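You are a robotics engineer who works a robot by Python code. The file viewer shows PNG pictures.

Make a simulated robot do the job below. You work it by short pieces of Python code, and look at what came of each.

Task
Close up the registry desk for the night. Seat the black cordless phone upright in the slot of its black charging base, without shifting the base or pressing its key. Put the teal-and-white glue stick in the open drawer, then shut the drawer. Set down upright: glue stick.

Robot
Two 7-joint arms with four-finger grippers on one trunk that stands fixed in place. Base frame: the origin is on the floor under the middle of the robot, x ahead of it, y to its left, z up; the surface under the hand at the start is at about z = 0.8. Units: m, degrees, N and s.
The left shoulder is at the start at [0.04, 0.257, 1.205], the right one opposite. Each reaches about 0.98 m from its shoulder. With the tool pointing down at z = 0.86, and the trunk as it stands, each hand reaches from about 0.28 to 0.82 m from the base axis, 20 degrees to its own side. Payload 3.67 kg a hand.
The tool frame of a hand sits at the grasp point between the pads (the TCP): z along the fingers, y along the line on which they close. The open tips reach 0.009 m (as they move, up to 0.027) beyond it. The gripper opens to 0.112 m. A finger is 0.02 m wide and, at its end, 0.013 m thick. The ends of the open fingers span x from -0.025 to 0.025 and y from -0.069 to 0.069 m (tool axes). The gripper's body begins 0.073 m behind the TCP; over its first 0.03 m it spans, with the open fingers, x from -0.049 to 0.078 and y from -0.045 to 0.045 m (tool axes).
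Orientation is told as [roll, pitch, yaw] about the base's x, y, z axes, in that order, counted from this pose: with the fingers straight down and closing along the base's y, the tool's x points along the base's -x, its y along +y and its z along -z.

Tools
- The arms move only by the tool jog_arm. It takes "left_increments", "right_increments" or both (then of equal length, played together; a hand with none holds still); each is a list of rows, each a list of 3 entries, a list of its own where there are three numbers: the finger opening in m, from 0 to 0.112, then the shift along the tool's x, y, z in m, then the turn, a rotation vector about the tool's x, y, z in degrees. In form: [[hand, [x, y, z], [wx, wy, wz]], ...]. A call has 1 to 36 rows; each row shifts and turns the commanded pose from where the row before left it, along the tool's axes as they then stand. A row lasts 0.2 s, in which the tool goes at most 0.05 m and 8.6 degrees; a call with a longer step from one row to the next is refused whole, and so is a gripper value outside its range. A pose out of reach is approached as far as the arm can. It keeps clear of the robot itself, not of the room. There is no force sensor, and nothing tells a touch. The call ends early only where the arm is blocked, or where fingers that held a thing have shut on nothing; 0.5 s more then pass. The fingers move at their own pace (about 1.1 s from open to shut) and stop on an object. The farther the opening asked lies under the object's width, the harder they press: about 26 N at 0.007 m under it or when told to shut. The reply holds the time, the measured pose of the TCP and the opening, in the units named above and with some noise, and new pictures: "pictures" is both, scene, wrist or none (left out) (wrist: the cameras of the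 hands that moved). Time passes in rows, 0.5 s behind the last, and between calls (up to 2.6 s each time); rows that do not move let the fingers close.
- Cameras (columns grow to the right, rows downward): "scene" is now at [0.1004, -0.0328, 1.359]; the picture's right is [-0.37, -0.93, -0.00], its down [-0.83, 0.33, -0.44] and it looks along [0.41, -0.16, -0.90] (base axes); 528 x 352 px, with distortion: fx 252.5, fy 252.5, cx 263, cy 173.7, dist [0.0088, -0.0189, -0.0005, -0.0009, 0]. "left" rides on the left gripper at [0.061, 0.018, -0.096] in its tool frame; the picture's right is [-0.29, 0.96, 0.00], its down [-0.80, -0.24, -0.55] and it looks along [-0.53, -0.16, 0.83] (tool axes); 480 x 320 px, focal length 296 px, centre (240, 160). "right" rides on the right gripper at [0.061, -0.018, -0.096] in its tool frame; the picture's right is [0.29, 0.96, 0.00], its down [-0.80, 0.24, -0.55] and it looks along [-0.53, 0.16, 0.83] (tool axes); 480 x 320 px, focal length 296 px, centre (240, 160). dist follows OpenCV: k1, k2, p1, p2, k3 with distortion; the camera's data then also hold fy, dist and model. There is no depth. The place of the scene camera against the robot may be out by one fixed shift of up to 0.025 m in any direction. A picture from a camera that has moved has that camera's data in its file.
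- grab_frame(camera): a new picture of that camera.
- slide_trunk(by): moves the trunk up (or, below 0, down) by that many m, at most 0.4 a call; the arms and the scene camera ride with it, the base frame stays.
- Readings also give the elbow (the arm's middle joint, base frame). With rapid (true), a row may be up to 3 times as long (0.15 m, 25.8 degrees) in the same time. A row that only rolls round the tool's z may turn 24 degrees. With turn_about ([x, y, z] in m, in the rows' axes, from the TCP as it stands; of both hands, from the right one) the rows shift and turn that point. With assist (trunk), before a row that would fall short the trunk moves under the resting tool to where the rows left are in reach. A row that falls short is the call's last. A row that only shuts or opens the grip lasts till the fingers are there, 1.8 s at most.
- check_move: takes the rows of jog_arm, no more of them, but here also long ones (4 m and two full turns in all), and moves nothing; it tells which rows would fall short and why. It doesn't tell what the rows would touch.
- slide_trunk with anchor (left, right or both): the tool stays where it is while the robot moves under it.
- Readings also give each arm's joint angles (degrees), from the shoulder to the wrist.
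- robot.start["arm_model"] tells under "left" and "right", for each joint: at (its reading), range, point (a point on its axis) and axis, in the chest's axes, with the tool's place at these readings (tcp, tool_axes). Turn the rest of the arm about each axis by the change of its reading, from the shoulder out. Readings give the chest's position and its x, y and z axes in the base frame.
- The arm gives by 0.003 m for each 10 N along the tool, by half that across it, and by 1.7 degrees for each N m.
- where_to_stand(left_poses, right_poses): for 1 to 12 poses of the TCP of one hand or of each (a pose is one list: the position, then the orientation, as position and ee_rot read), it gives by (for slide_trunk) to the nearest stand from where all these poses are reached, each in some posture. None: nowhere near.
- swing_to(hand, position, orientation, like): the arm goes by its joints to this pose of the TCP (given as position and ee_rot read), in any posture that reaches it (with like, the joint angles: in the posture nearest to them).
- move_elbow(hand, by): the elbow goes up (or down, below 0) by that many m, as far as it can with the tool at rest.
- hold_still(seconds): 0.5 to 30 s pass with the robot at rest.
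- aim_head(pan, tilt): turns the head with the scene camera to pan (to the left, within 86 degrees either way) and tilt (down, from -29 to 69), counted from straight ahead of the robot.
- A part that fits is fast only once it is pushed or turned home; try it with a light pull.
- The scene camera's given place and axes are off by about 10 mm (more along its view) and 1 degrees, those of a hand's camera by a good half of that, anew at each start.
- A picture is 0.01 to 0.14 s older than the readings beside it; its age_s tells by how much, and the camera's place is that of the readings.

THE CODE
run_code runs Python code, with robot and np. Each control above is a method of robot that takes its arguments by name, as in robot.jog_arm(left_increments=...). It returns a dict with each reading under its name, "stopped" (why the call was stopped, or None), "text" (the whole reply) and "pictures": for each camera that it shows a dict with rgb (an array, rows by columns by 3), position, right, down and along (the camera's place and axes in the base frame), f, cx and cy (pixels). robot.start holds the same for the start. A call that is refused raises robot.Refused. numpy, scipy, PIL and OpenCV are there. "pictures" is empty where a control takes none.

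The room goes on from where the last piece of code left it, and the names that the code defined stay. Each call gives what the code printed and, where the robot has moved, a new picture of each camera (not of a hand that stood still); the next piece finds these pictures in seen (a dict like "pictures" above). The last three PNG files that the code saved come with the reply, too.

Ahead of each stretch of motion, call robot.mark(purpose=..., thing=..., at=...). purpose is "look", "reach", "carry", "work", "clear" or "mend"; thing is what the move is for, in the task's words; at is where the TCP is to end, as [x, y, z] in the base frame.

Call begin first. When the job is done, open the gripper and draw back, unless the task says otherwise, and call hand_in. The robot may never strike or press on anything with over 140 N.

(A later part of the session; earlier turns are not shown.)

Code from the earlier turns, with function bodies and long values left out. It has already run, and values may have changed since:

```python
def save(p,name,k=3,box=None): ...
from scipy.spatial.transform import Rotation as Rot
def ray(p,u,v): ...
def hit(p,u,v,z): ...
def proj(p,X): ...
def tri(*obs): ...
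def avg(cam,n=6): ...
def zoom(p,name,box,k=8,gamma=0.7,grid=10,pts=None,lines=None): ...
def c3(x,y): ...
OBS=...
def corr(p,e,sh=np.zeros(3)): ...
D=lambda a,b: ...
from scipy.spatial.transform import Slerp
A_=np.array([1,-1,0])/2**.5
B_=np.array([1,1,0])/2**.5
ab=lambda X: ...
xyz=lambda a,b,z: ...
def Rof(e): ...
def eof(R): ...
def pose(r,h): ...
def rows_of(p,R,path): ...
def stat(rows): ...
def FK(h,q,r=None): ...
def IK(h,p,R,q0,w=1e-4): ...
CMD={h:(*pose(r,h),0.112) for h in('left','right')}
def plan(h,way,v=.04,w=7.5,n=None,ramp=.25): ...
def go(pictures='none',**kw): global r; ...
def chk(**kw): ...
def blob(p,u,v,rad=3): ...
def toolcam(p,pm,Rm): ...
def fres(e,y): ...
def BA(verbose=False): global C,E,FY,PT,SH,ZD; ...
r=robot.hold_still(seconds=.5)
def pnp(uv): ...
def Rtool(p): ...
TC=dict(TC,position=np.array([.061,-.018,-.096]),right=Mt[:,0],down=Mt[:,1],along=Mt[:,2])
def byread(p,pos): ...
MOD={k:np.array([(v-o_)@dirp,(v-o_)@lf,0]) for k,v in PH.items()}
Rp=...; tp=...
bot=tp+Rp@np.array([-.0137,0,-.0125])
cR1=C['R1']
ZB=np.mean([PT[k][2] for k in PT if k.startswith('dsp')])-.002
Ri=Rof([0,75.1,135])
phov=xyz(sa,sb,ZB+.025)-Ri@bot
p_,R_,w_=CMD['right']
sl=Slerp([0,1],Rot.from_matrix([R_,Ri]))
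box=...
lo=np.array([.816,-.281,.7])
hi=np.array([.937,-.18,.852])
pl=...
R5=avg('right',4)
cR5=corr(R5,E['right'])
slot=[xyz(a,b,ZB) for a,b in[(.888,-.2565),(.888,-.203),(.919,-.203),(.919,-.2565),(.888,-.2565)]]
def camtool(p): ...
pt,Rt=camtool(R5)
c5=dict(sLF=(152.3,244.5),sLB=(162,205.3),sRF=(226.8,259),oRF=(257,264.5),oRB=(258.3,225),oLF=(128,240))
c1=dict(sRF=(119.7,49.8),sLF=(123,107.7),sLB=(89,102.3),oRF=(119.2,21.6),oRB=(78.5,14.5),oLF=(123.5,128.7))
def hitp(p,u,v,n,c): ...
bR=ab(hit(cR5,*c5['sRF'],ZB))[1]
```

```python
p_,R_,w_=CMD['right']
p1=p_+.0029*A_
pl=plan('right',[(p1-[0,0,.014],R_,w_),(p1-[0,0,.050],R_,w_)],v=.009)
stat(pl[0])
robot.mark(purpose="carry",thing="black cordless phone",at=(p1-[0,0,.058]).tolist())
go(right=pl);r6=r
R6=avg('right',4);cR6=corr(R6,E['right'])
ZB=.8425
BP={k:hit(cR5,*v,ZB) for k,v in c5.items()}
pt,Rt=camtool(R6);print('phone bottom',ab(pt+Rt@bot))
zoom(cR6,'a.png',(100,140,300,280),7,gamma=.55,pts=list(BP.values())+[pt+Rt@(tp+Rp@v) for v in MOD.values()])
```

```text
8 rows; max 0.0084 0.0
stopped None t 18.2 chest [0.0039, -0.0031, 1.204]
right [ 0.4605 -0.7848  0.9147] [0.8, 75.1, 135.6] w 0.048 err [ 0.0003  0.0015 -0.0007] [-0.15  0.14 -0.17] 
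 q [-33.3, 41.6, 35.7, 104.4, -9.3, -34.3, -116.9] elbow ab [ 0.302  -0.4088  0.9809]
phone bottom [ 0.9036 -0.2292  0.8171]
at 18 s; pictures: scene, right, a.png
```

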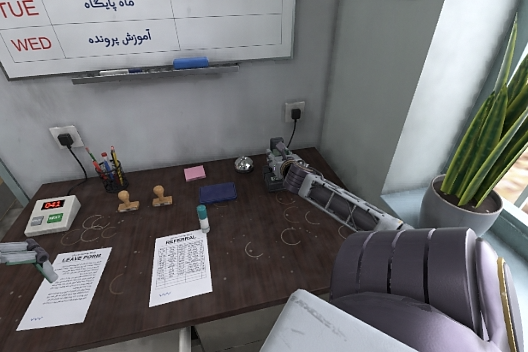

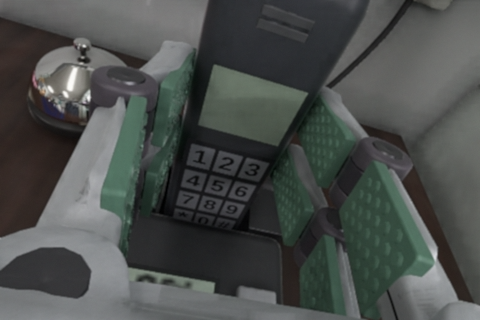

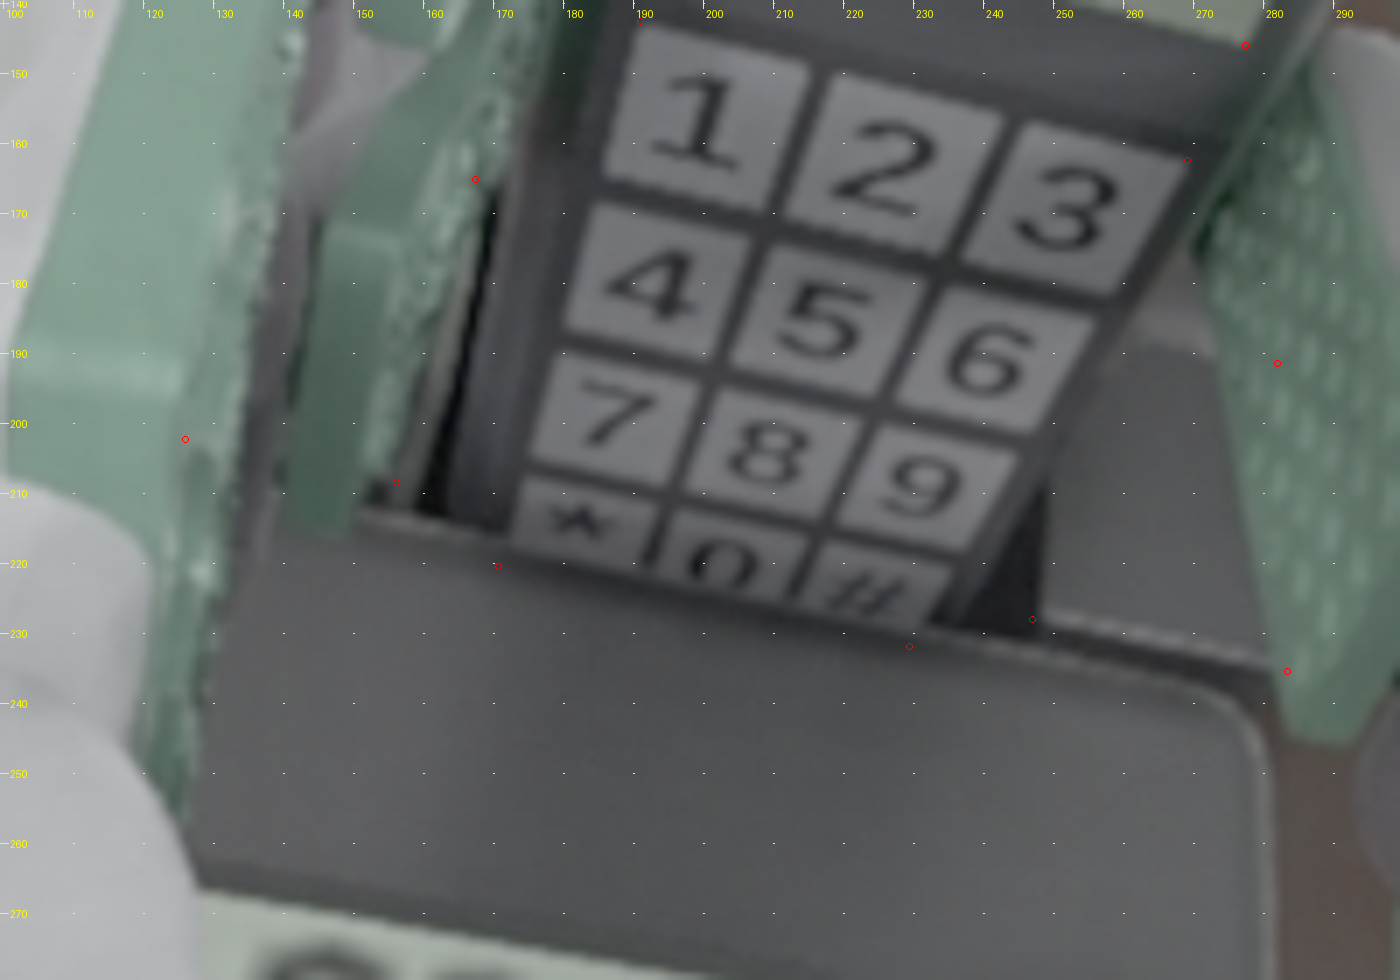

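```python
p_,R_,w_=CMD['right']
pl=plan('right',[(p_-[0,0,.0072]+.0005*A_,R_,w_)],n=3)
robot.mark(purpose="carry",thing="black cordless phone",at=pl[1][-1][1].tolist())
go(right=pl);r7=r
R7=avg('right',4);cR7=corr(R7,E['right'])
pt,Rt=camtool(R7);print('phone bottom',ab(pt+Rt@bot))
zoom(cR7,'a.png',(100,140,300,310),6,gamma=.55,pts=list(BP.values())+[pt+Rt@(tp+Rp@v) for v in MOD.values()])
zoom(cR6,'b.png',(100,140,300,310),6,gamma=.55,pts=list(BP.values()))
```

```text
stopped None t 19.0 chest [0.0041, -0.0035, 1.205]
right [ 0.4605 -0.7851  0.9115] [0.8, 75.4, 135.9] w 0.048 err [-0.0001  0.0015  0.0033] [-0.36 -0.07  0.13] 
 q [-32.7, 41.1, 35.2, 103.8, -10.4, -33.7, -116.6] elbow ab [ 0.3015 -0.4067  0.9758]
phone bottom [ 0.9034 -0.2291  0.8136]
at 19 s; pictures: scene, right, a.png, b.png
```

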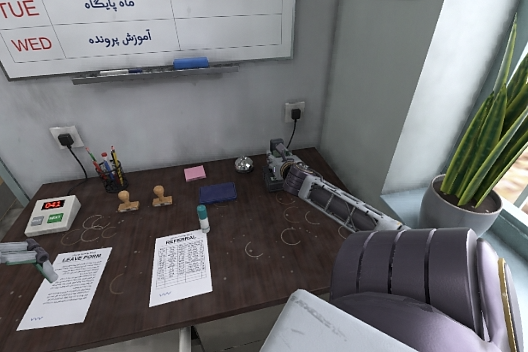

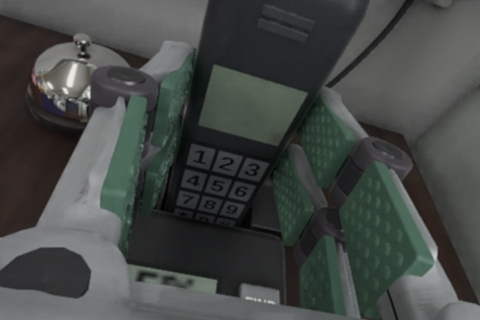

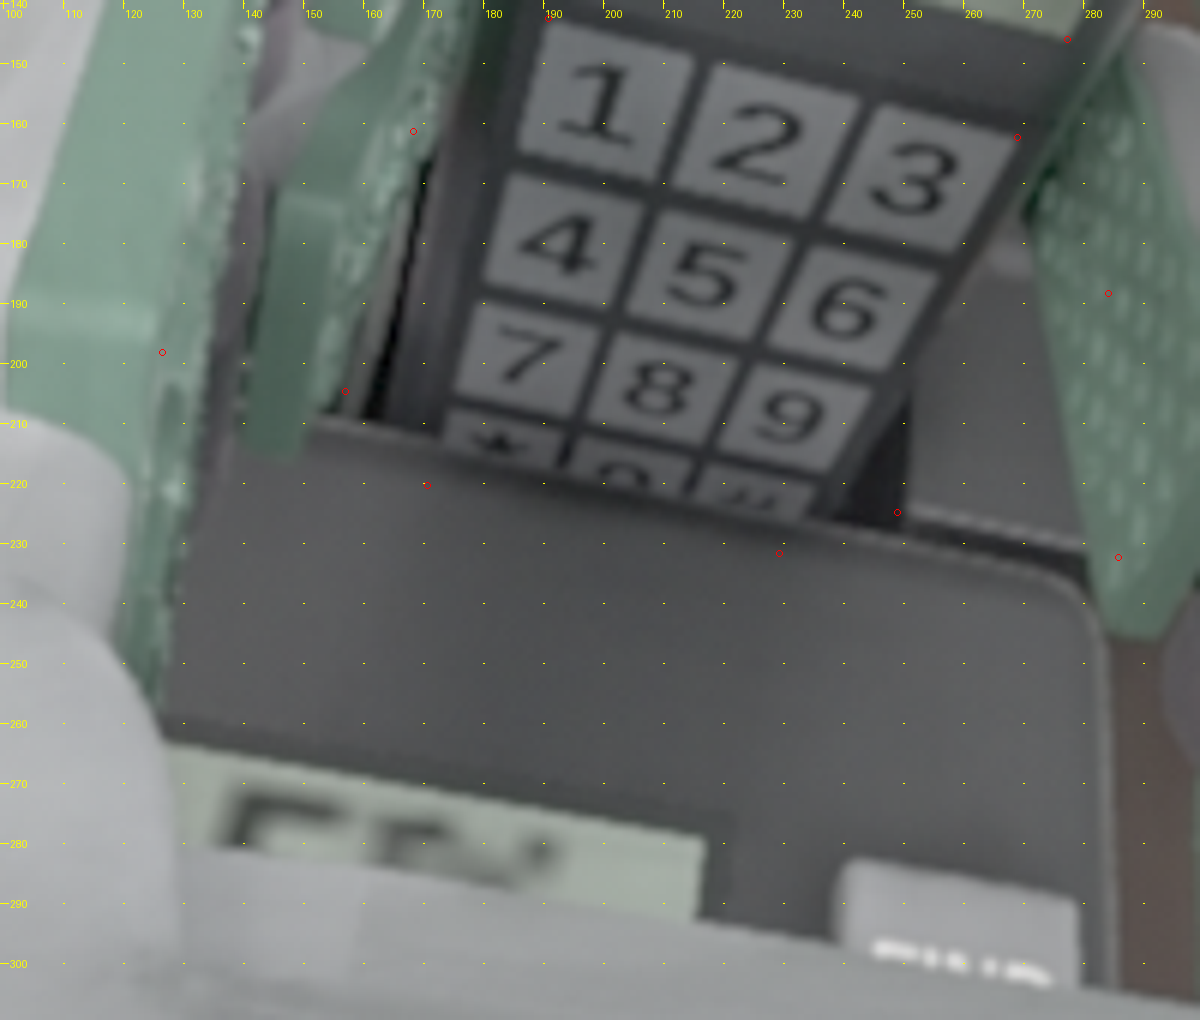

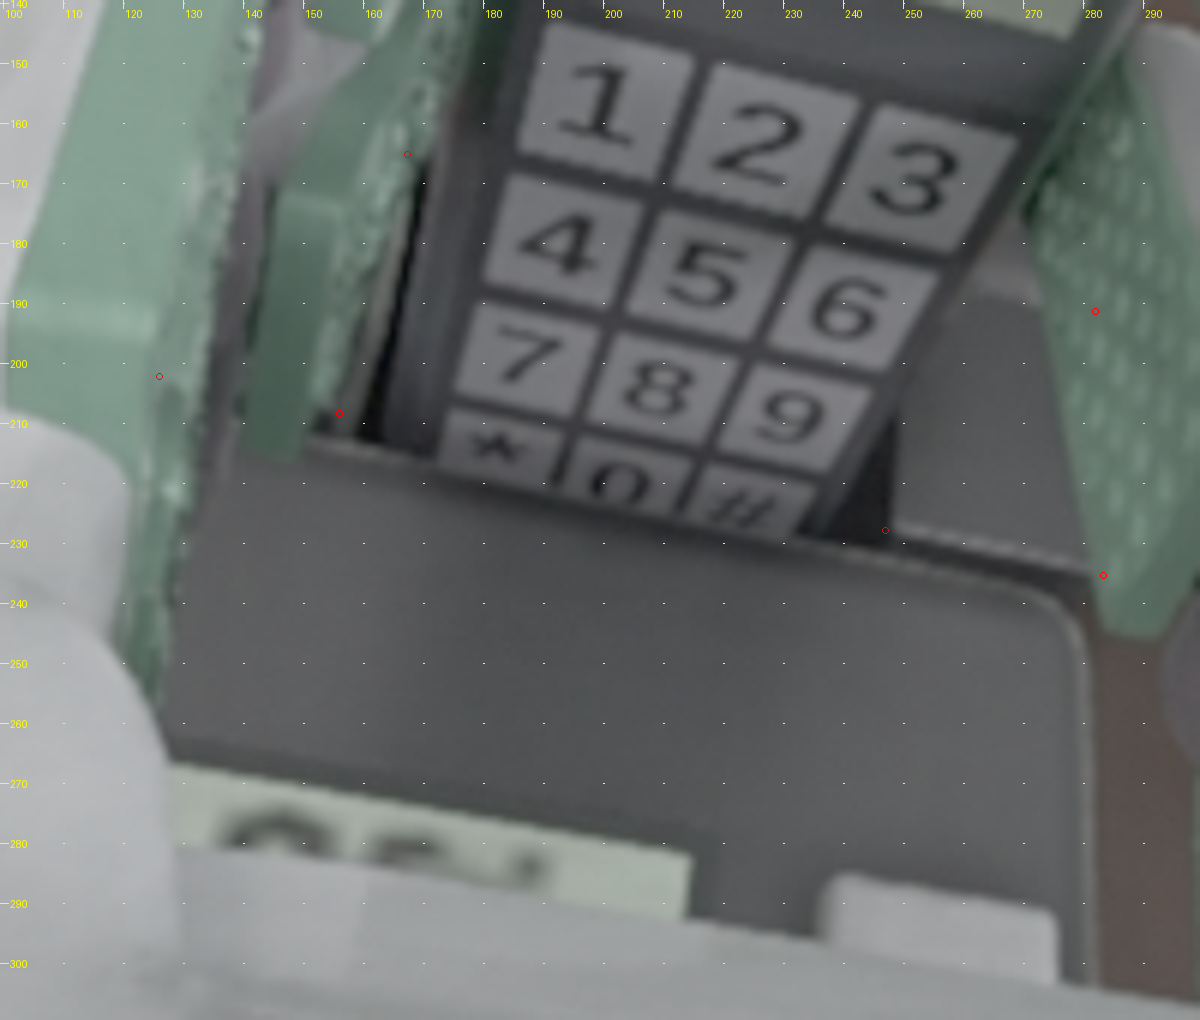

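```python
for n,a,b in[('c1TL',(156.5,144.7),(1118,198)),('c1TR',(181.5,148.5),(980,158)),('c2TL',(193.3,158.7),(915,73)),('c2TR',(219,162.7),(760,27))]:
    OBS['S0'][n]=a;OBS['L0'][n]=c3(*b)
    X,e=tri((C['S0'],*a),(C['L0'],*c3(*b)));print(n,ab(X),e)
cS0=C['S0']
for z in(.62,.64,.66):
    print(z,'card w',np.linalg.norm(hit(cS0,193.3,158.7,z)-hit(cS0,219,162.7,z)),np.linalg.norm(hit(cS0,156.5,144.7,z)-hit(cS0,181.5,148.5,z)))
    print([ab(hit(cS0,*q,z)) for q in[(156.5,144.7),(181.5,148.5),(151,159),(193.3,158.7),(219,162.7),(214.5,177.5),(237.7,170),(260,184.5),(228,183.5)]])
    print(' floor left edge',[ab(hit(cS0,*q,z)) for q in[(123.5,163),(166,110)]])
print('desk edge',[ab(hit(cS0,*q,ZD)) for q in[(121,85.5),(330,155)]])
for z in(.76,.775):
    print(z,{n:ab(hit(cS0,*q,z)) for n,q in dict(fo=(78,154.5),fi=(82,150.5),fo2=(204,208),fi2=(211,204.5),wl=(97,155.5),wl2=(143.5,98),wr=(293,150),wr2=(278,181),under=(125,92)).items()})
print('glue',PT['gtop'],hit(cS0,349.7,80.6,ZD),hit(C['R1'],259.3,261.5,ZD),hit(C['R0'],*c3(821,290),ZD))
```

```text
c1TL [0.369  0.5626 0.6409] [0.0009, 0.0009]
c1TR [0.3886 0.4808 0.6383] [0.0001, 0.0001]
c2TL [0.3695 0.4245 0.6394] [0.0007, 0.0007]
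c2TR [0.389  0.3427 0.6366] [0.0007, 0.0007]
0.62 card w 0.08736430799478713 0.08895335767525574
[array([0.3771, 0.579 , 0.62  ]), array([0.3962, 0.4921, 0.62  ]), array([0.3228, 0.5645, 0.62  ]), array([0.3769, 0.4355, 0.62  ]), array([0.3956, 0.3501, 0.62  ]), array([0.3425, 0.3388, 0.62  ]), array([0.3946, 0.2822, 0.62  ]), array([0.3751, 0.1961, 0.62  ]), array([0.3402, 0.2899, 0.62  ])]
 floor left edge [array([0.2756, 0.6401, 0.62  ]), array([0.518, 0.631, 0.62 ])]
0.64 card w 0.0849317132472671 0.0864765170108965
[array([0.3691, 0.5643, 0.64  ]), array([0.3877, 0.4798, 0.64  ]), array([0.3163, 0.5502, 0.64  ]), array([0.3689, 0.4248, 0.64  ]), array([0.3871, 0.3418, 0.64  ]), array([0.3355, 0.3308, 0.64  ]), array([0.3861, 0.2758, 0.64  ]), array([0.3671, 0.1921, 0.64  ]), array([0.3332, 0.2833, 0.64  ])]
 floor left edge [array([0.2704, 0.6236, 0.64  ]), array([0.5061, 0.6149, 0.64  ])]
0.66 card w 0.0824991184997472 0.08399967634653728
[array([0.3612, 0.5496, 0.66  ]), array([0.3792, 0.4675, 0.66  ]), array([0.3099, 0.5359, 0.66  ]), array([0.3609, 0.414 , 0.66  ]), array([0.3786, 0.3335, 0.66  ]), array([0.3285, 0.3227, 0.66  ]), array([0.3776, 0.2693, 0.66  ]), array([0.3592, 0.188 , 0.66  ]), array([0.3263, 0.2766, 0.66  ])]
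 floor left edge [array([0.2653, 0.6072, 0.66  ]), array([0.4942, 0.5987, 0.66  ])]
desk edge [array([0.44  , 0.6593, 0.7992]), array([0.4425, 0.0318, 0.7992])]
0.76 {'fo': array([0.2139, 0.6568, 0.76  ]), 'fi': array([0.2282, 0.6552, 0.76  ]), 'fo2': array([0.2116, 0.2681, 0.76  ]), 'fi2': array([0.2259, 0.2566, 0.76  ]), 'wl': array([0.2312, 0.6062, 0.76  ]), 'wl2': array([0.4487, 0.6071, 0.76  ]), 'wr': array([0.4459, 0.1258, 0.76  ]), 'wr2': array([0.3457, 0.1297, 0.76  ]), 'under': array([0.4477, 0.675 , 0.76  ])}
0.775 {'fo': array([0.2107, 0.6411, 0.775 ]), 'fi': array([0.2246, 0.6395, 0.775 ]), 'fo2': array([0.2084, 0.2624, 0.775 ]), 'fi2': array([0.2224, 0.2513, 0.775 ]), 'wl': array([0.2275, 0.5918, 0.775 ]), 'wl2': array([0.4394, 0.5927, 0.775 ]), 'wr': array([0.4367, 0.1239, 0.775 ]), 'wr2': array([0.3391, 0.1276, 0.775 ]), 'under': array([0.4384, 0.6588, 0.775 ])}
glue [ 0.5307 -0.4613  0.8923] [ 0.5325 -0.4632  0.7992] [ 0.5331 -0.4556  0.7992] [ 0.5294 -0.4609  0.7992]
at 19 s; pictures: none, as the robot has not moved
```

```python
p_,R_,w_=CMD['right']
pb=p_-.07*A_+[0,0,.035]
robot.mark(purpose="clear",thing="black cordless phone",at=pb.tolist())
p1=p_+[0,0,.003]
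CMD['right']=(p1,R_,.076)
pl=plan('right',[(pb,R_,.076)],v=.022)
path=[(w_,p1,R_),(.076,p1,R_)]+pl[1]
go(right=(rows_of(p_,R_,path),path))
R8=avg('right',4);cR8=corr(R8,E['right'])
zoom(cR8,'a.png',(0,0,480,320),3,grid=20,gamma=.6,pts=list(BP.values())+[PT[k] for k in PT if k.startswith('dsp')]+[pt+Rt@(tp+Rp@v) for v in MOD.values()])
```

```text
stopped None t 21.4 chest [0.0043, -0.004, 1.2049]
right [ 0.4088 -0.7371  0.943 ] [1.0, 75.3, 135.8] w 0.0758 err [-0.0023  0.     -0.0002] [-0.32  0.04 -0.17] 
 q [-43.7, 35.4, 42.2, 118.8, -8.3, -38.5, -117.9] elbow ab [ 0.2456 -0.4307  0.9894]
at 21 s; pictures: scene, right, a.png
```

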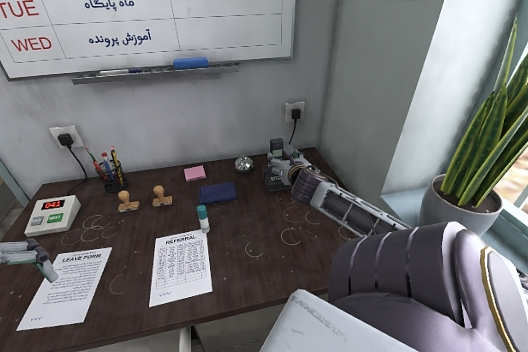

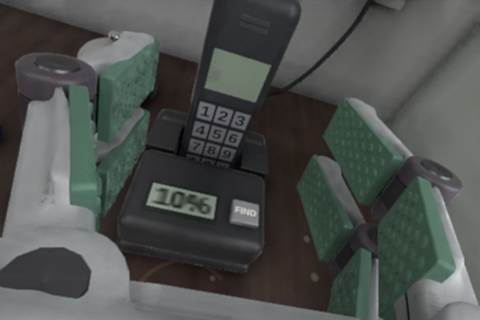

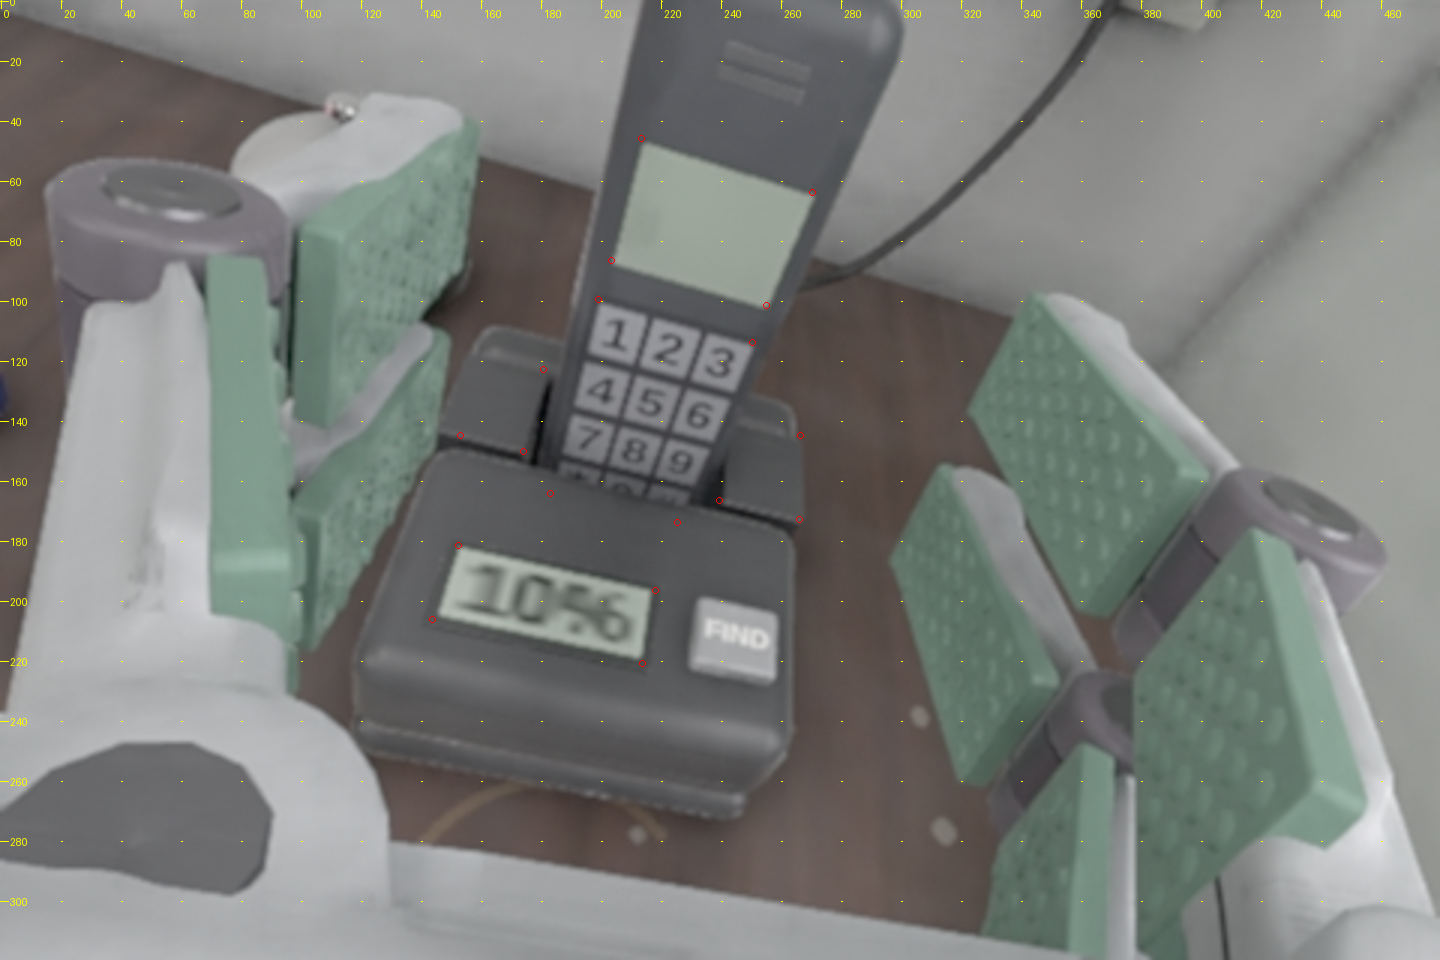

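```python
robot.mark(purpose="look",thing="open drawer and glue stick",at=CMD['right'][0].tolist())
r=robot.aim_head(pan=-2,tilt=54)
S3=avg('scene',6);cS3=corr(S3,E['scene'],SH)
zoom(cS3,'a.png',(0,0,528,352),3,grid=20,gamma=.8,pts=[PT[k] for k in('rTL','rBL','rBR','lBL','lBR','gtop')])
zoom(cS3,'b.png',(100,130,290,270),7,grid=10,gamma=.7)
```

```text
at 23 s; pictures: scene, a.png, b.png
```

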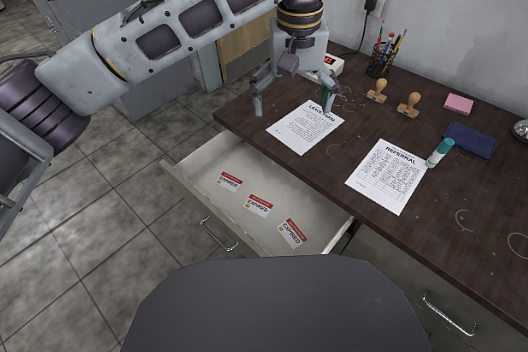

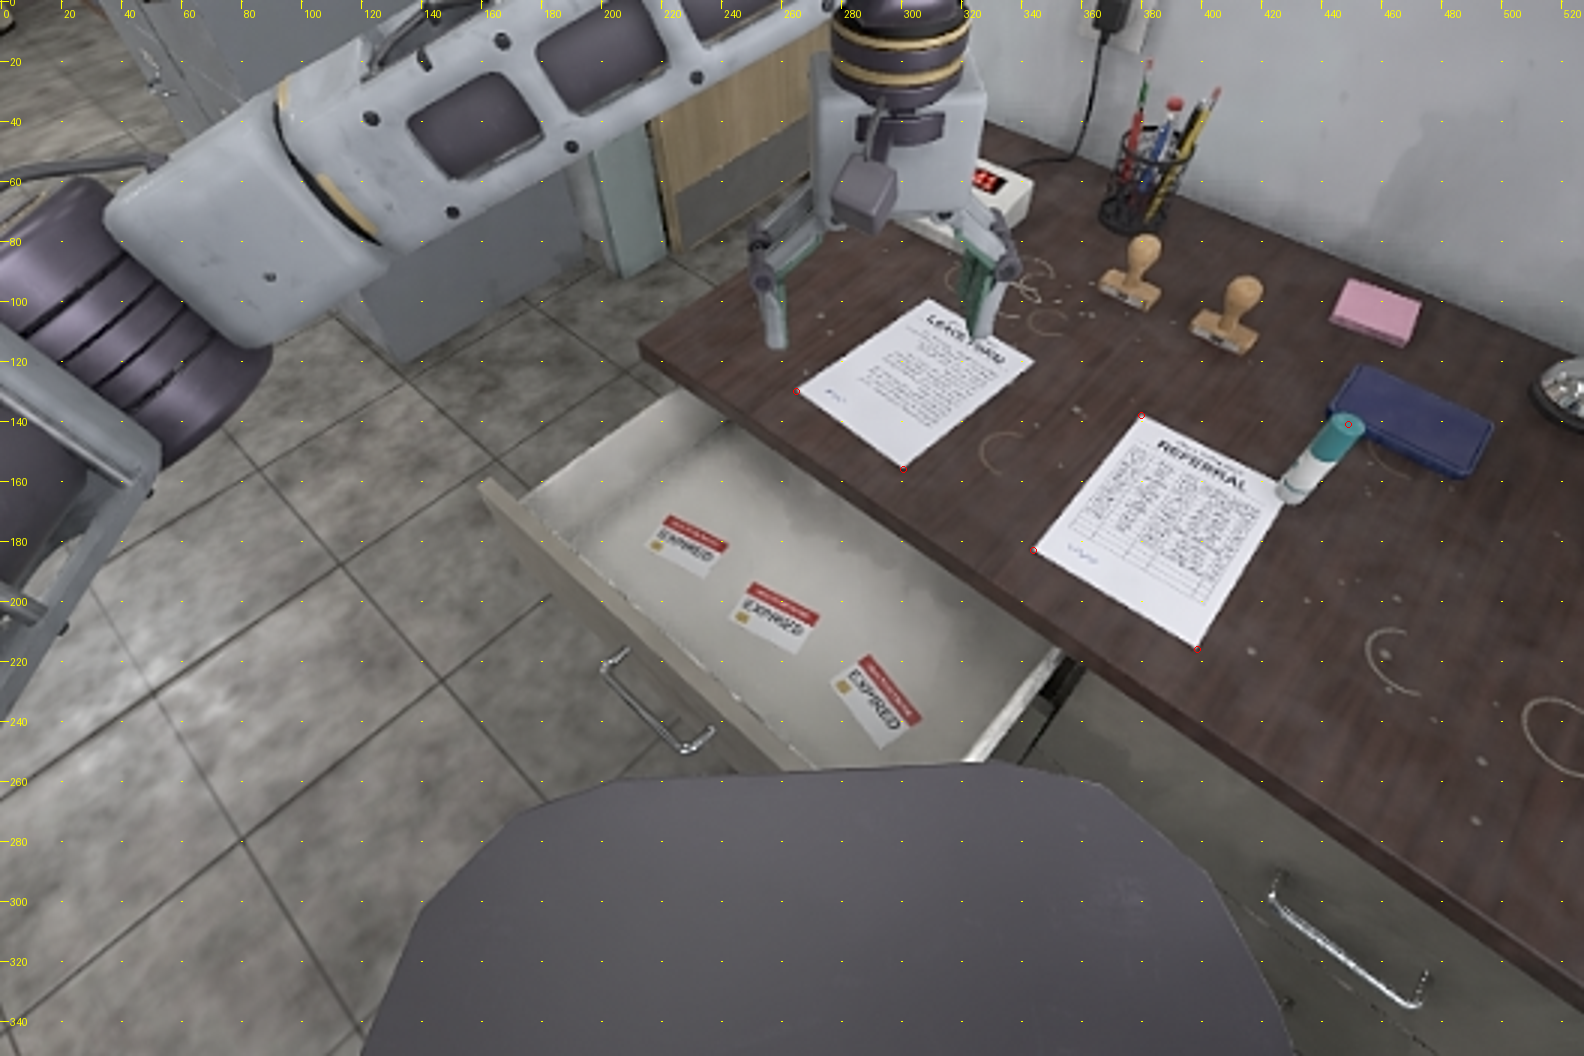

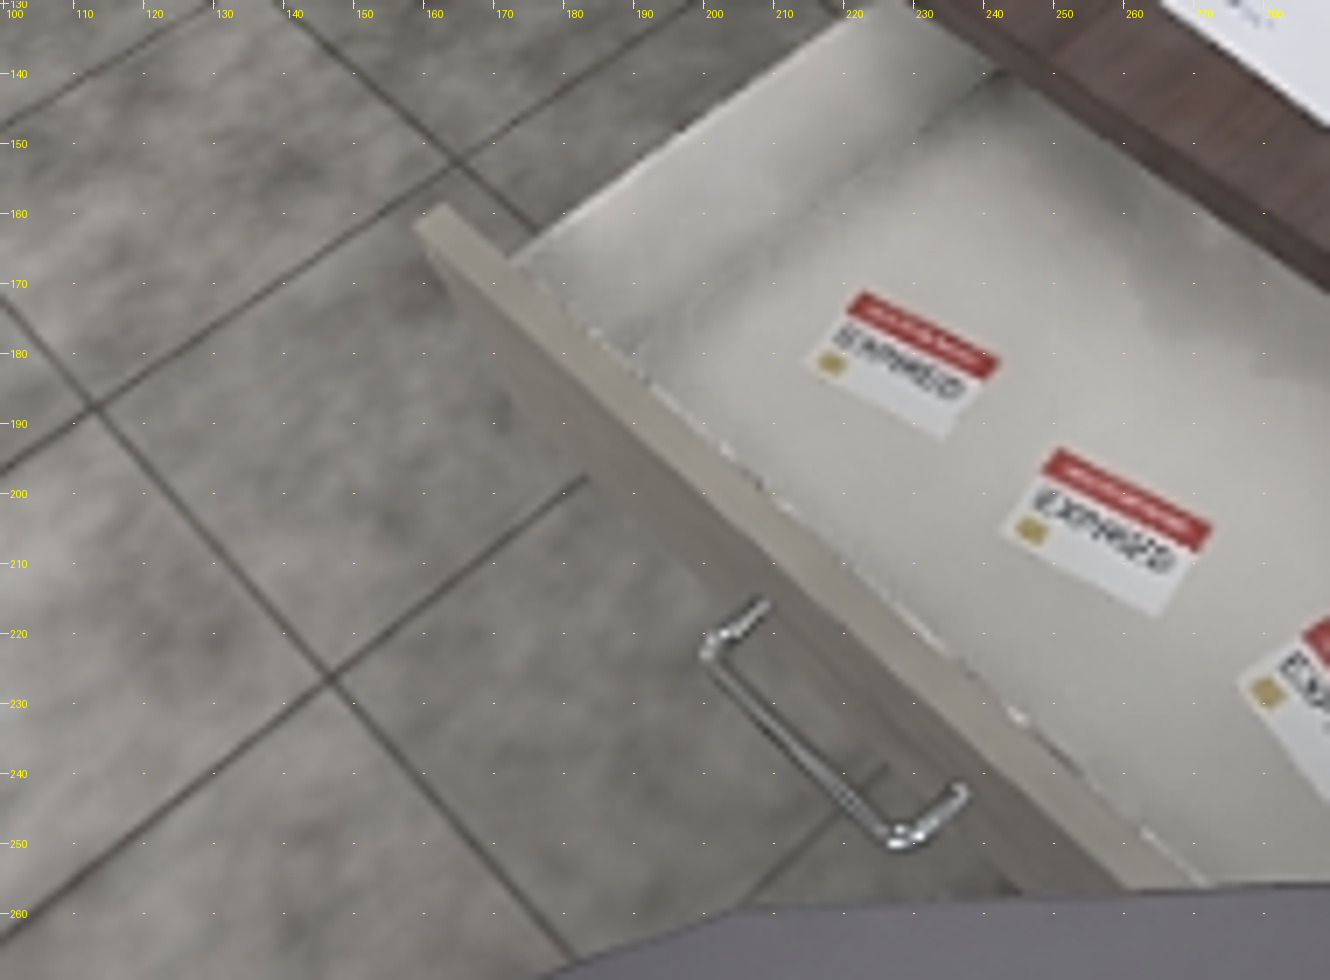

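```python
for z in(.68,.70,.72):
    print(z,[ab(hit(cS3,*q,z)) for q in[(200.7,222.7),(228,250),(208.5,215.8),(237,242.5),c3(1272,896),c3(1416,1006),c3(1283,877)]])
print(ab(tri((cS3,200.7,222.7),(cS0,150,202.5))[0]),ab(tri((cS3,158.3,161.5),(cS0,78,154.5))[0]))
for z in(.755,.77): print(z,[ab(hit(cS3,*q,z)) for q in[(158.3,161.5),(162.5,158.3),(260,256),(171.5,166.8),(222,131.5),c3(1062,655),c3(978,758)]])
print('desk edge',[ab(hit(cS3,*c3(*q),ZD)) for q in[(640,342),(1100,660),(1570,978)]])
G=np.array([.5308,-.461,.8925])
Rv=Rof([0,0,135]);p_,R_,w_=CMD['right']
plr=plan('right',[(xyz(.74,-.10,.985),Rof([0,38,135]),.07),(G+[0,0,.06],Rv,.06)],v=.035,w=7)
chk(right=plr)
for nm,Rh in[('A',Rof([0,-62,-45])@Rot.from_euler('z',90,degrees=True).as_matrix()),('B',Rof([0,-62,-45])@Rot.from_euler('z',-90,degrees=True).as_matrix())]:
    print(nm,[ab(x) for x in Rh.T])
    q=np.array(r['left_joint angles']);pp,RR,_=CMD['left']
    way=[(xyz(.10,.36,.745),Rh),(xyz(.165,.36,.71),Rh),(xyz(.43,.36,.71),Rh)]
    print(np.degrees(Rot.from_matrix(RR.T@Rh).magnitude()),robot.check_move(left_increments=rows_of(pp,RR,[(.05,a,b) for a,b in way]))['text'])
    for p1,R1_ in way:
        sl=Slerp([0,1],Rot.from_matrix([RR,R1_]))
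        for t in np.linspace(.1,1,10): q,e=IK('left',pp+(p1-pp)*t,sl(t).as_matrix(),q)
        print(q.round(0),round(e,4),'elbow',FK('left',q)[2][3],ab(FK('left',q)[2][3]));pp,RR=p1,R1_
```

```text
0.68 [array([0.1854, 0.4463, 0.68  ]), array([0.1841, 0.3279, 0.68  ]), array([0.215 , 0.4465, 0.68  ]), array([0.2151, 0.3249, 0.68  ]), array([ 0.4205, -0.1095,  0.68  ]), array([ 0.4185, -0.2231,  0.68  ]), array([ 0.4403, -0.1103,  0.68  ])]
0.7 [array([0.1824, 0.4357, 0.7   ]), array([0.1811, 0.3207, 0.7   ]), array([0.2112, 0.4358, 0.7   ]), array([0.2112, 0.3178, 0.7   ]), array([ 0.4106, -0.1037,  0.7   ]), array([ 0.4086, -0.2139,  0.7   ]), array([ 0.4298, -0.1045,  0.7   ])]
0.72 [array([0.1795, 0.4251, 0.72  ]), array([0.1782, 0.3136, 0.72  ]), array([0.2073, 0.4252, 0.72  ]), array([0.2074, 0.3108, 0.72  ]), array([ 0.4007, -0.0978,  0.72  ]), array([ 0.3987, -0.2047,  0.72  ]), array([ 0.4193, -0.0986,  0.72  ])]
[0.1882 0.4574 0.6592] [0.2186 0.6755 0.7424]
0.755 [array([0.2167, 0.6637, 0.755 ]), array([0.2327, 0.6648, 0.755 ]), array([0.2144, 0.234 , 0.755 ]), array([0.2317, 0.616 , 0.755 ]), array([0.4338, 0.6133, 0.755 ]), array([0.4487, 0.1223, 0.755 ]), array([0.326 , 0.1246, 0.755 ])]
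0.77 [array([0.2134, 0.6493, 0.77  ]), array([0.229 , 0.6504, 0.77  ]), array([0.2112, 0.2304, 0.77  ]), array([0.228 , 0.6028, 0.77  ]), array([0.4251, 0.6002, 0.77  ]), array([0.4396, 0.1214, 0.77  ]), array([0.3199, 0.1237, 0.77  ])]
desk edge [array([0.4442, 0.6599, 0.7992]), array([0.4381, 0.0952, 0.7992]), array([ 0.4403, -0.2406,  0.7992])]
15 rows; max 0.0281 6.71
every row is in reach
A [array([-0.,  1., -0.]), array([0.4695, 0.    , 0.8829]), array([ 0.8829, -0.    , -0.4695])]
141.8156165561154 every row is in reach
[  67.   76. -138.  128.  -76.  -33.   36.] 0.0002 elbow [0.1311 0.5913 1.1407] [-0.3254  0.5108  1.1407]
[  65.   61. -133.  120.  -66.  -37.   34.] 0.0 elbow [0.2033 0.5525 1.1029] [-0.247   0.5345  1.1029]
[  69.   26. -122.   92.  -34.  -31.   28.] 0.0 elbow [0.3412 0.3855 1.0717] [-0.0313  0.5139  1.0717]
B [array([-0., -1., -0.]), array([-0.4695,  0.    , -0.8829]), array([ 0.8829, -0.    , -0.4695])]
75.3261647410173 every row is in reach
[-44.  61. -16. 128. -21.  -2. 139.] 0.0003 elbow [-0.0603  0.5599  1.056 ] [-0.4386  0.3533  1.056 ]
[-20.  57. -38. 120. -18.  -7. 138.] 0.0 elbow [-0.0052  0.5398  0.9996] [-0.3854  0.378   0.9996]
[ 27.  29. -68.  92.   2. -20. 128.] 0.0 elbow [0.1959 0.4025 0.9232] [-0.1461  0.4232  0.9232]
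at 23 s; pictures: scene
```

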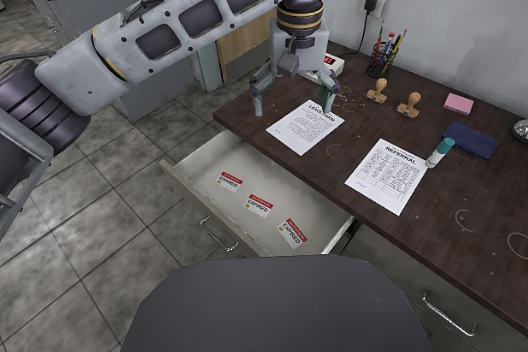

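```python
Rh=Rof([0,-65,-45])@Rot.from_euler('z',-90,degrees=True).as_matrix()
H=xyz(.182,.378,.70);ph0=H-.085*Rh[:,2]
sl=Slerp([0,1],Rot.from_matrix([CMD['left'][1],Rh]))
pll=plan('left',[(xyz(.175,.37,.89),sl(.62).as_matrix(),.06),(ph0,Rh,.045)],n=17)
plr=plan('right',[(xyz(.74,-.10,.985),Rof([0,38,135]),.07),(G+[0,0,.06],Rv,.06)],n=17,v=.035,w=7)
chk(left=pll,right=plr)
print([ab(x[1]).round(2)[[0,2]].tolist() for x in pll[1]])
robot.mark(purpose="reach",thing="teal-and-white glue stick",at=(G-[0,0,.025]).tolist())
go(left=pll,right=plr);r9=r
R9=avg('right',4);cR9=corr(R9,E['right']);L1=avg('left',4);cL1=corr(L1,E['left'])
circ=lambda c,rad:[c+rad*np.array([np.cos(t),np.sin(t),0]) for t in np.linspace(0,2*np.pi,40)]
zoom(cR9,'a.png',(150,30,330,190),6,gamma=.8,lines=[circ(G,.0128),circ(np.r_[G[:2],ZD],.0128)])
zoom(cL1,'b.png',(0,0,480,320),3,grid=20,gamma=.8,lines=[[xyz(.211,.436,.7),xyz(.182,.436,.7),xyz(.182,.32,.7),xyz(.211,.32,.7)]])
```

```text
17 rows; max 0.0374 6.17
17 rows; max 0.025 5.93
every row is in reach
[[0.39, 1.05], [0.38, 1.05], [0.36, 1.04], [0.33, 1.02], [0.3, 1.01], [0.27, 0.99], [0.24, 0.96], [0.22, 0.94], [0.2, 0.92], [0.18, 0.89], [0.16, 0.87], [0.14, 0.84], [0.13, 0.8], [0.12, 0.77], [0.11, 0.75], [0.11, 0.74], [0.1, 0.74]]
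stopped None t 29.5 chest [0.0039, -0.0017, 1.2051]
left [0.3432 0.1928 0.7365] [-65.3, 0.1, 44.9] w 0.0465 err [ 0.0017 -0.0003  0.0006] [-0.28 -0.14 -0.1 ] 
 q [-43.3, 55.8, -13.7, 123.6, -41.9, 5.3, 157.7] elbow ab [-0.4378  0.333   1.0361]
right [ 0.5288 -0.4606  0.9538] [0.1, 0.2, 135.1] w 0.0609 err [-0.002   0.0004  0.0013] [-0.21 -0.07  0.1 ] 
 q [-44.1, 111.3, 31.0, 101.4, 102.1, -72.7, -112.3] elbow ab [ 0.5255 -0.2978  1.289 ]
at 30 s; pictures: scene, right, left, a.png, b.png
```

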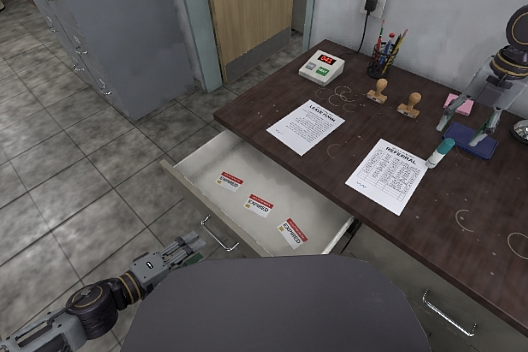

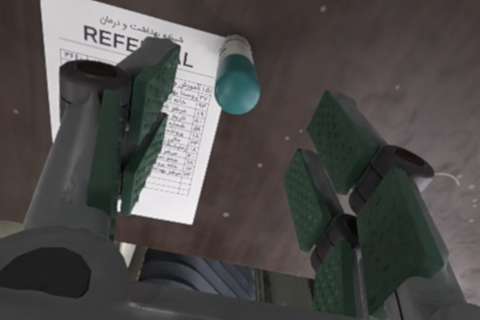

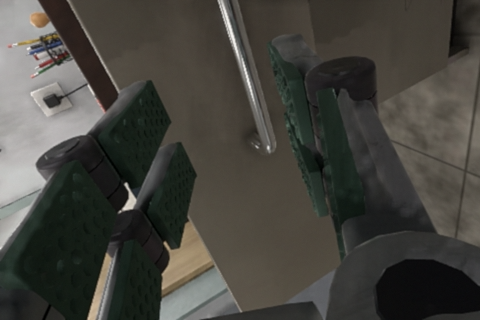

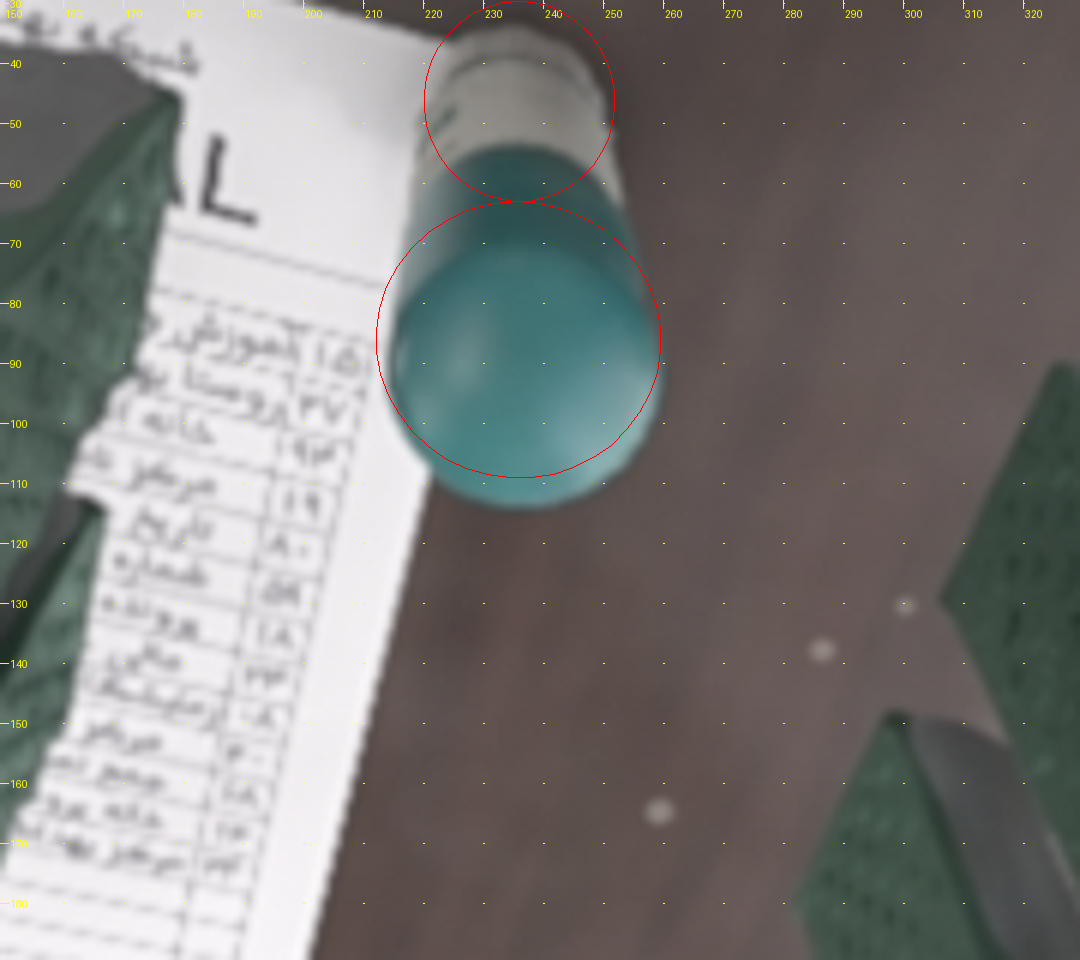

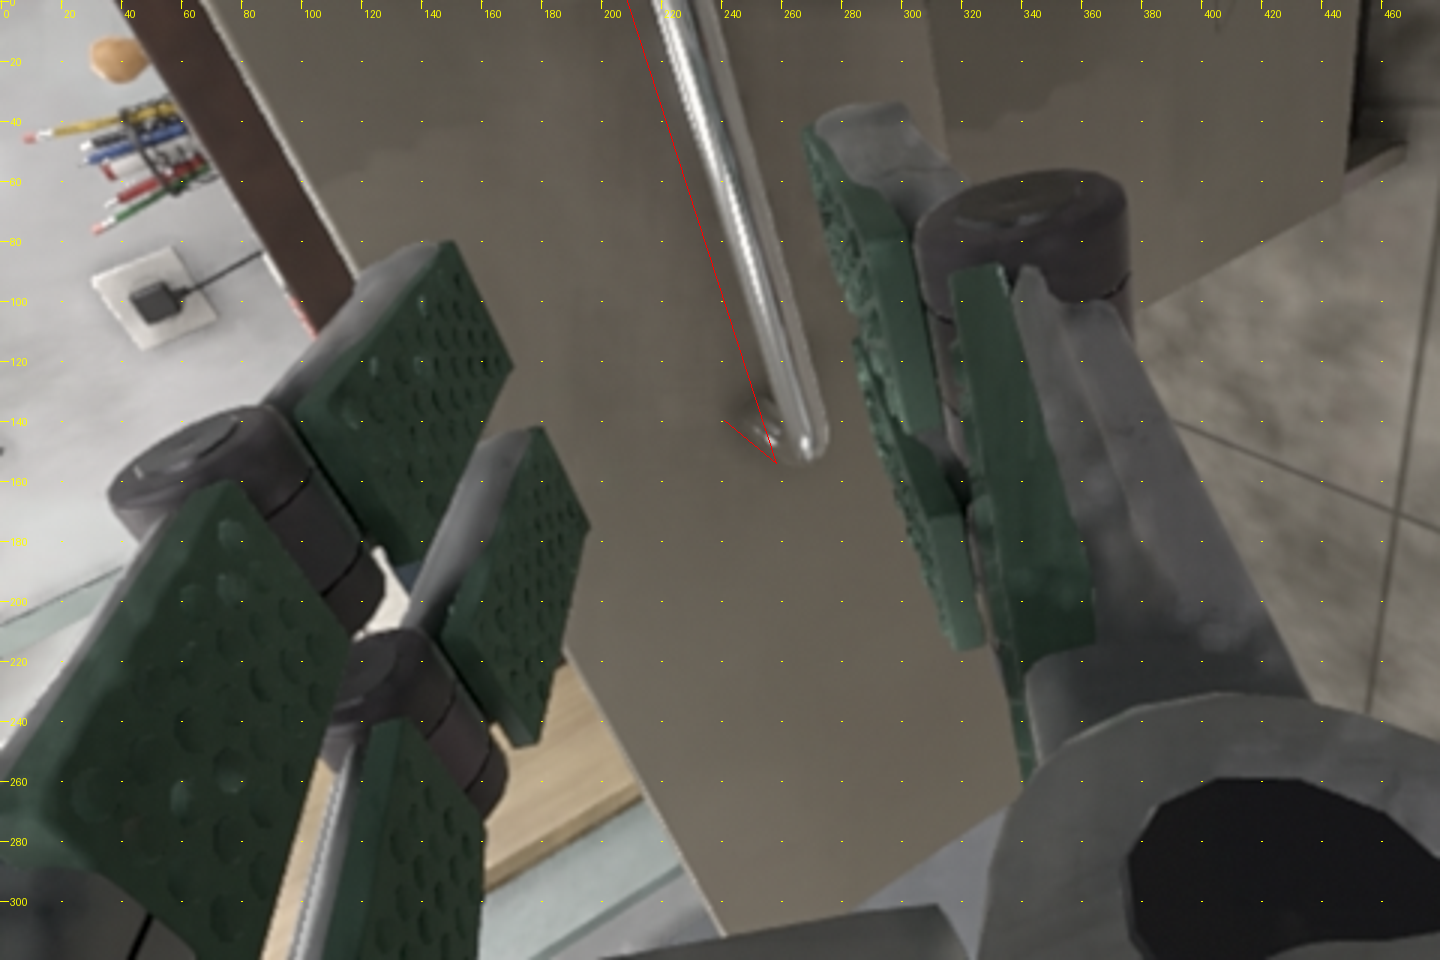

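```python
pt,Rt=camtool(R9);print(pt,r9['right_position'])
gt=hit(cR9,236.8,92,.8905);gb=hit(cR9,235.5,49.3,ZD+.001)
print(gt,gb,Rt.T@(gt-pt),Rt.T@(gb-pt),'diam',np.linalg.norm(hit(cR9,214.3,92,.8905)-hit(cR9,259.7,92,.8905)))
print(tri((cR9,236.8,92.5),(C['R0'],*c3(848,403)),(cS0,359.8,53)))
for n,q in [('s3',(286.4,137.8)),('s4',(300.3,130.4)),('s5',(259.4,164.8)),('rBR',(192.5,224.5))]: print(n,hit(cR9,*q,ZD)-PT[n])
```

```text
[ 0.5275 -0.4603  0.953 ] [0.5288, -0.4606, 0.9538]
[ 0.5275 -0.4598  0.8905] [ 0.5296 -0.4598  0.8002] [-0.0006 -0.0005  0.0625] [ 0.0005 -0.0022  0.1528] diam 0.025073268486214315
(array([ 0.5294, -0.4607,  0.8938]), [0.0011, 0.0012, 0.0008])
s3 [-0.0013  0.0017 -0.    ]
s4 [-0.0012  0.0015 -0.    ]
s5 [-0.0014  0.0013  0.0001]
rBR [-0.0027  0.0011 -0.    ]
at 30 s; pictures: none, as the robot has not moved
```

```python
p_,R_,w_=CMD['right']
pgl=p_+R_@np.array([0,-.001,.087])
pl=plan('right',[(pgl,R_,.05)],v=.02)
path=pl[1]+[(.05,pgl,R_),(.016,pgl,R_)]
robot.mark(purpose="reach",thing="teal-and-white glue stick",at=pgl.tolist())
go(right=(rows_of(p_,R_,path),path));r10=r
R10=avg('right',4);cR10=corr(R10,E['right']);pt10,Rt10=camtool(R10);print(pt10,eof(Rt10))
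zoom(cR10,'a.png',(0,0,480,320),3,grid=20,gamma=.7,lines=[circ(np.r_[pt10[:2],.8915],.0125),circ(np.r_[pt10[:2],ZD],.0125)])
S4=avg('scene',4);zoom(S4,'b.png',(390,80,500,190),8)
```

```text
stopped None t 32.2 chest [0.004, -0.0017, 1.205]
right [ 0.529  -0.4605  0.8652] [0.2, 0.1, 135.0] w 0.0224 err [-0.0025 -0.0002 -0.0003] [-0.21  0.07 -0.  ] 
 q [-54.5, 115.0, 29.4, 98.8, 101.1, -61.2, -111.7] elbow ab [ 0.5364 -0.2683  1.2773]
[ 0.528  -0.4589  0.865 ] [  0.236    0.0092 135.1035]
at 32 s; pictures: scene, right, a.png, b.png
```

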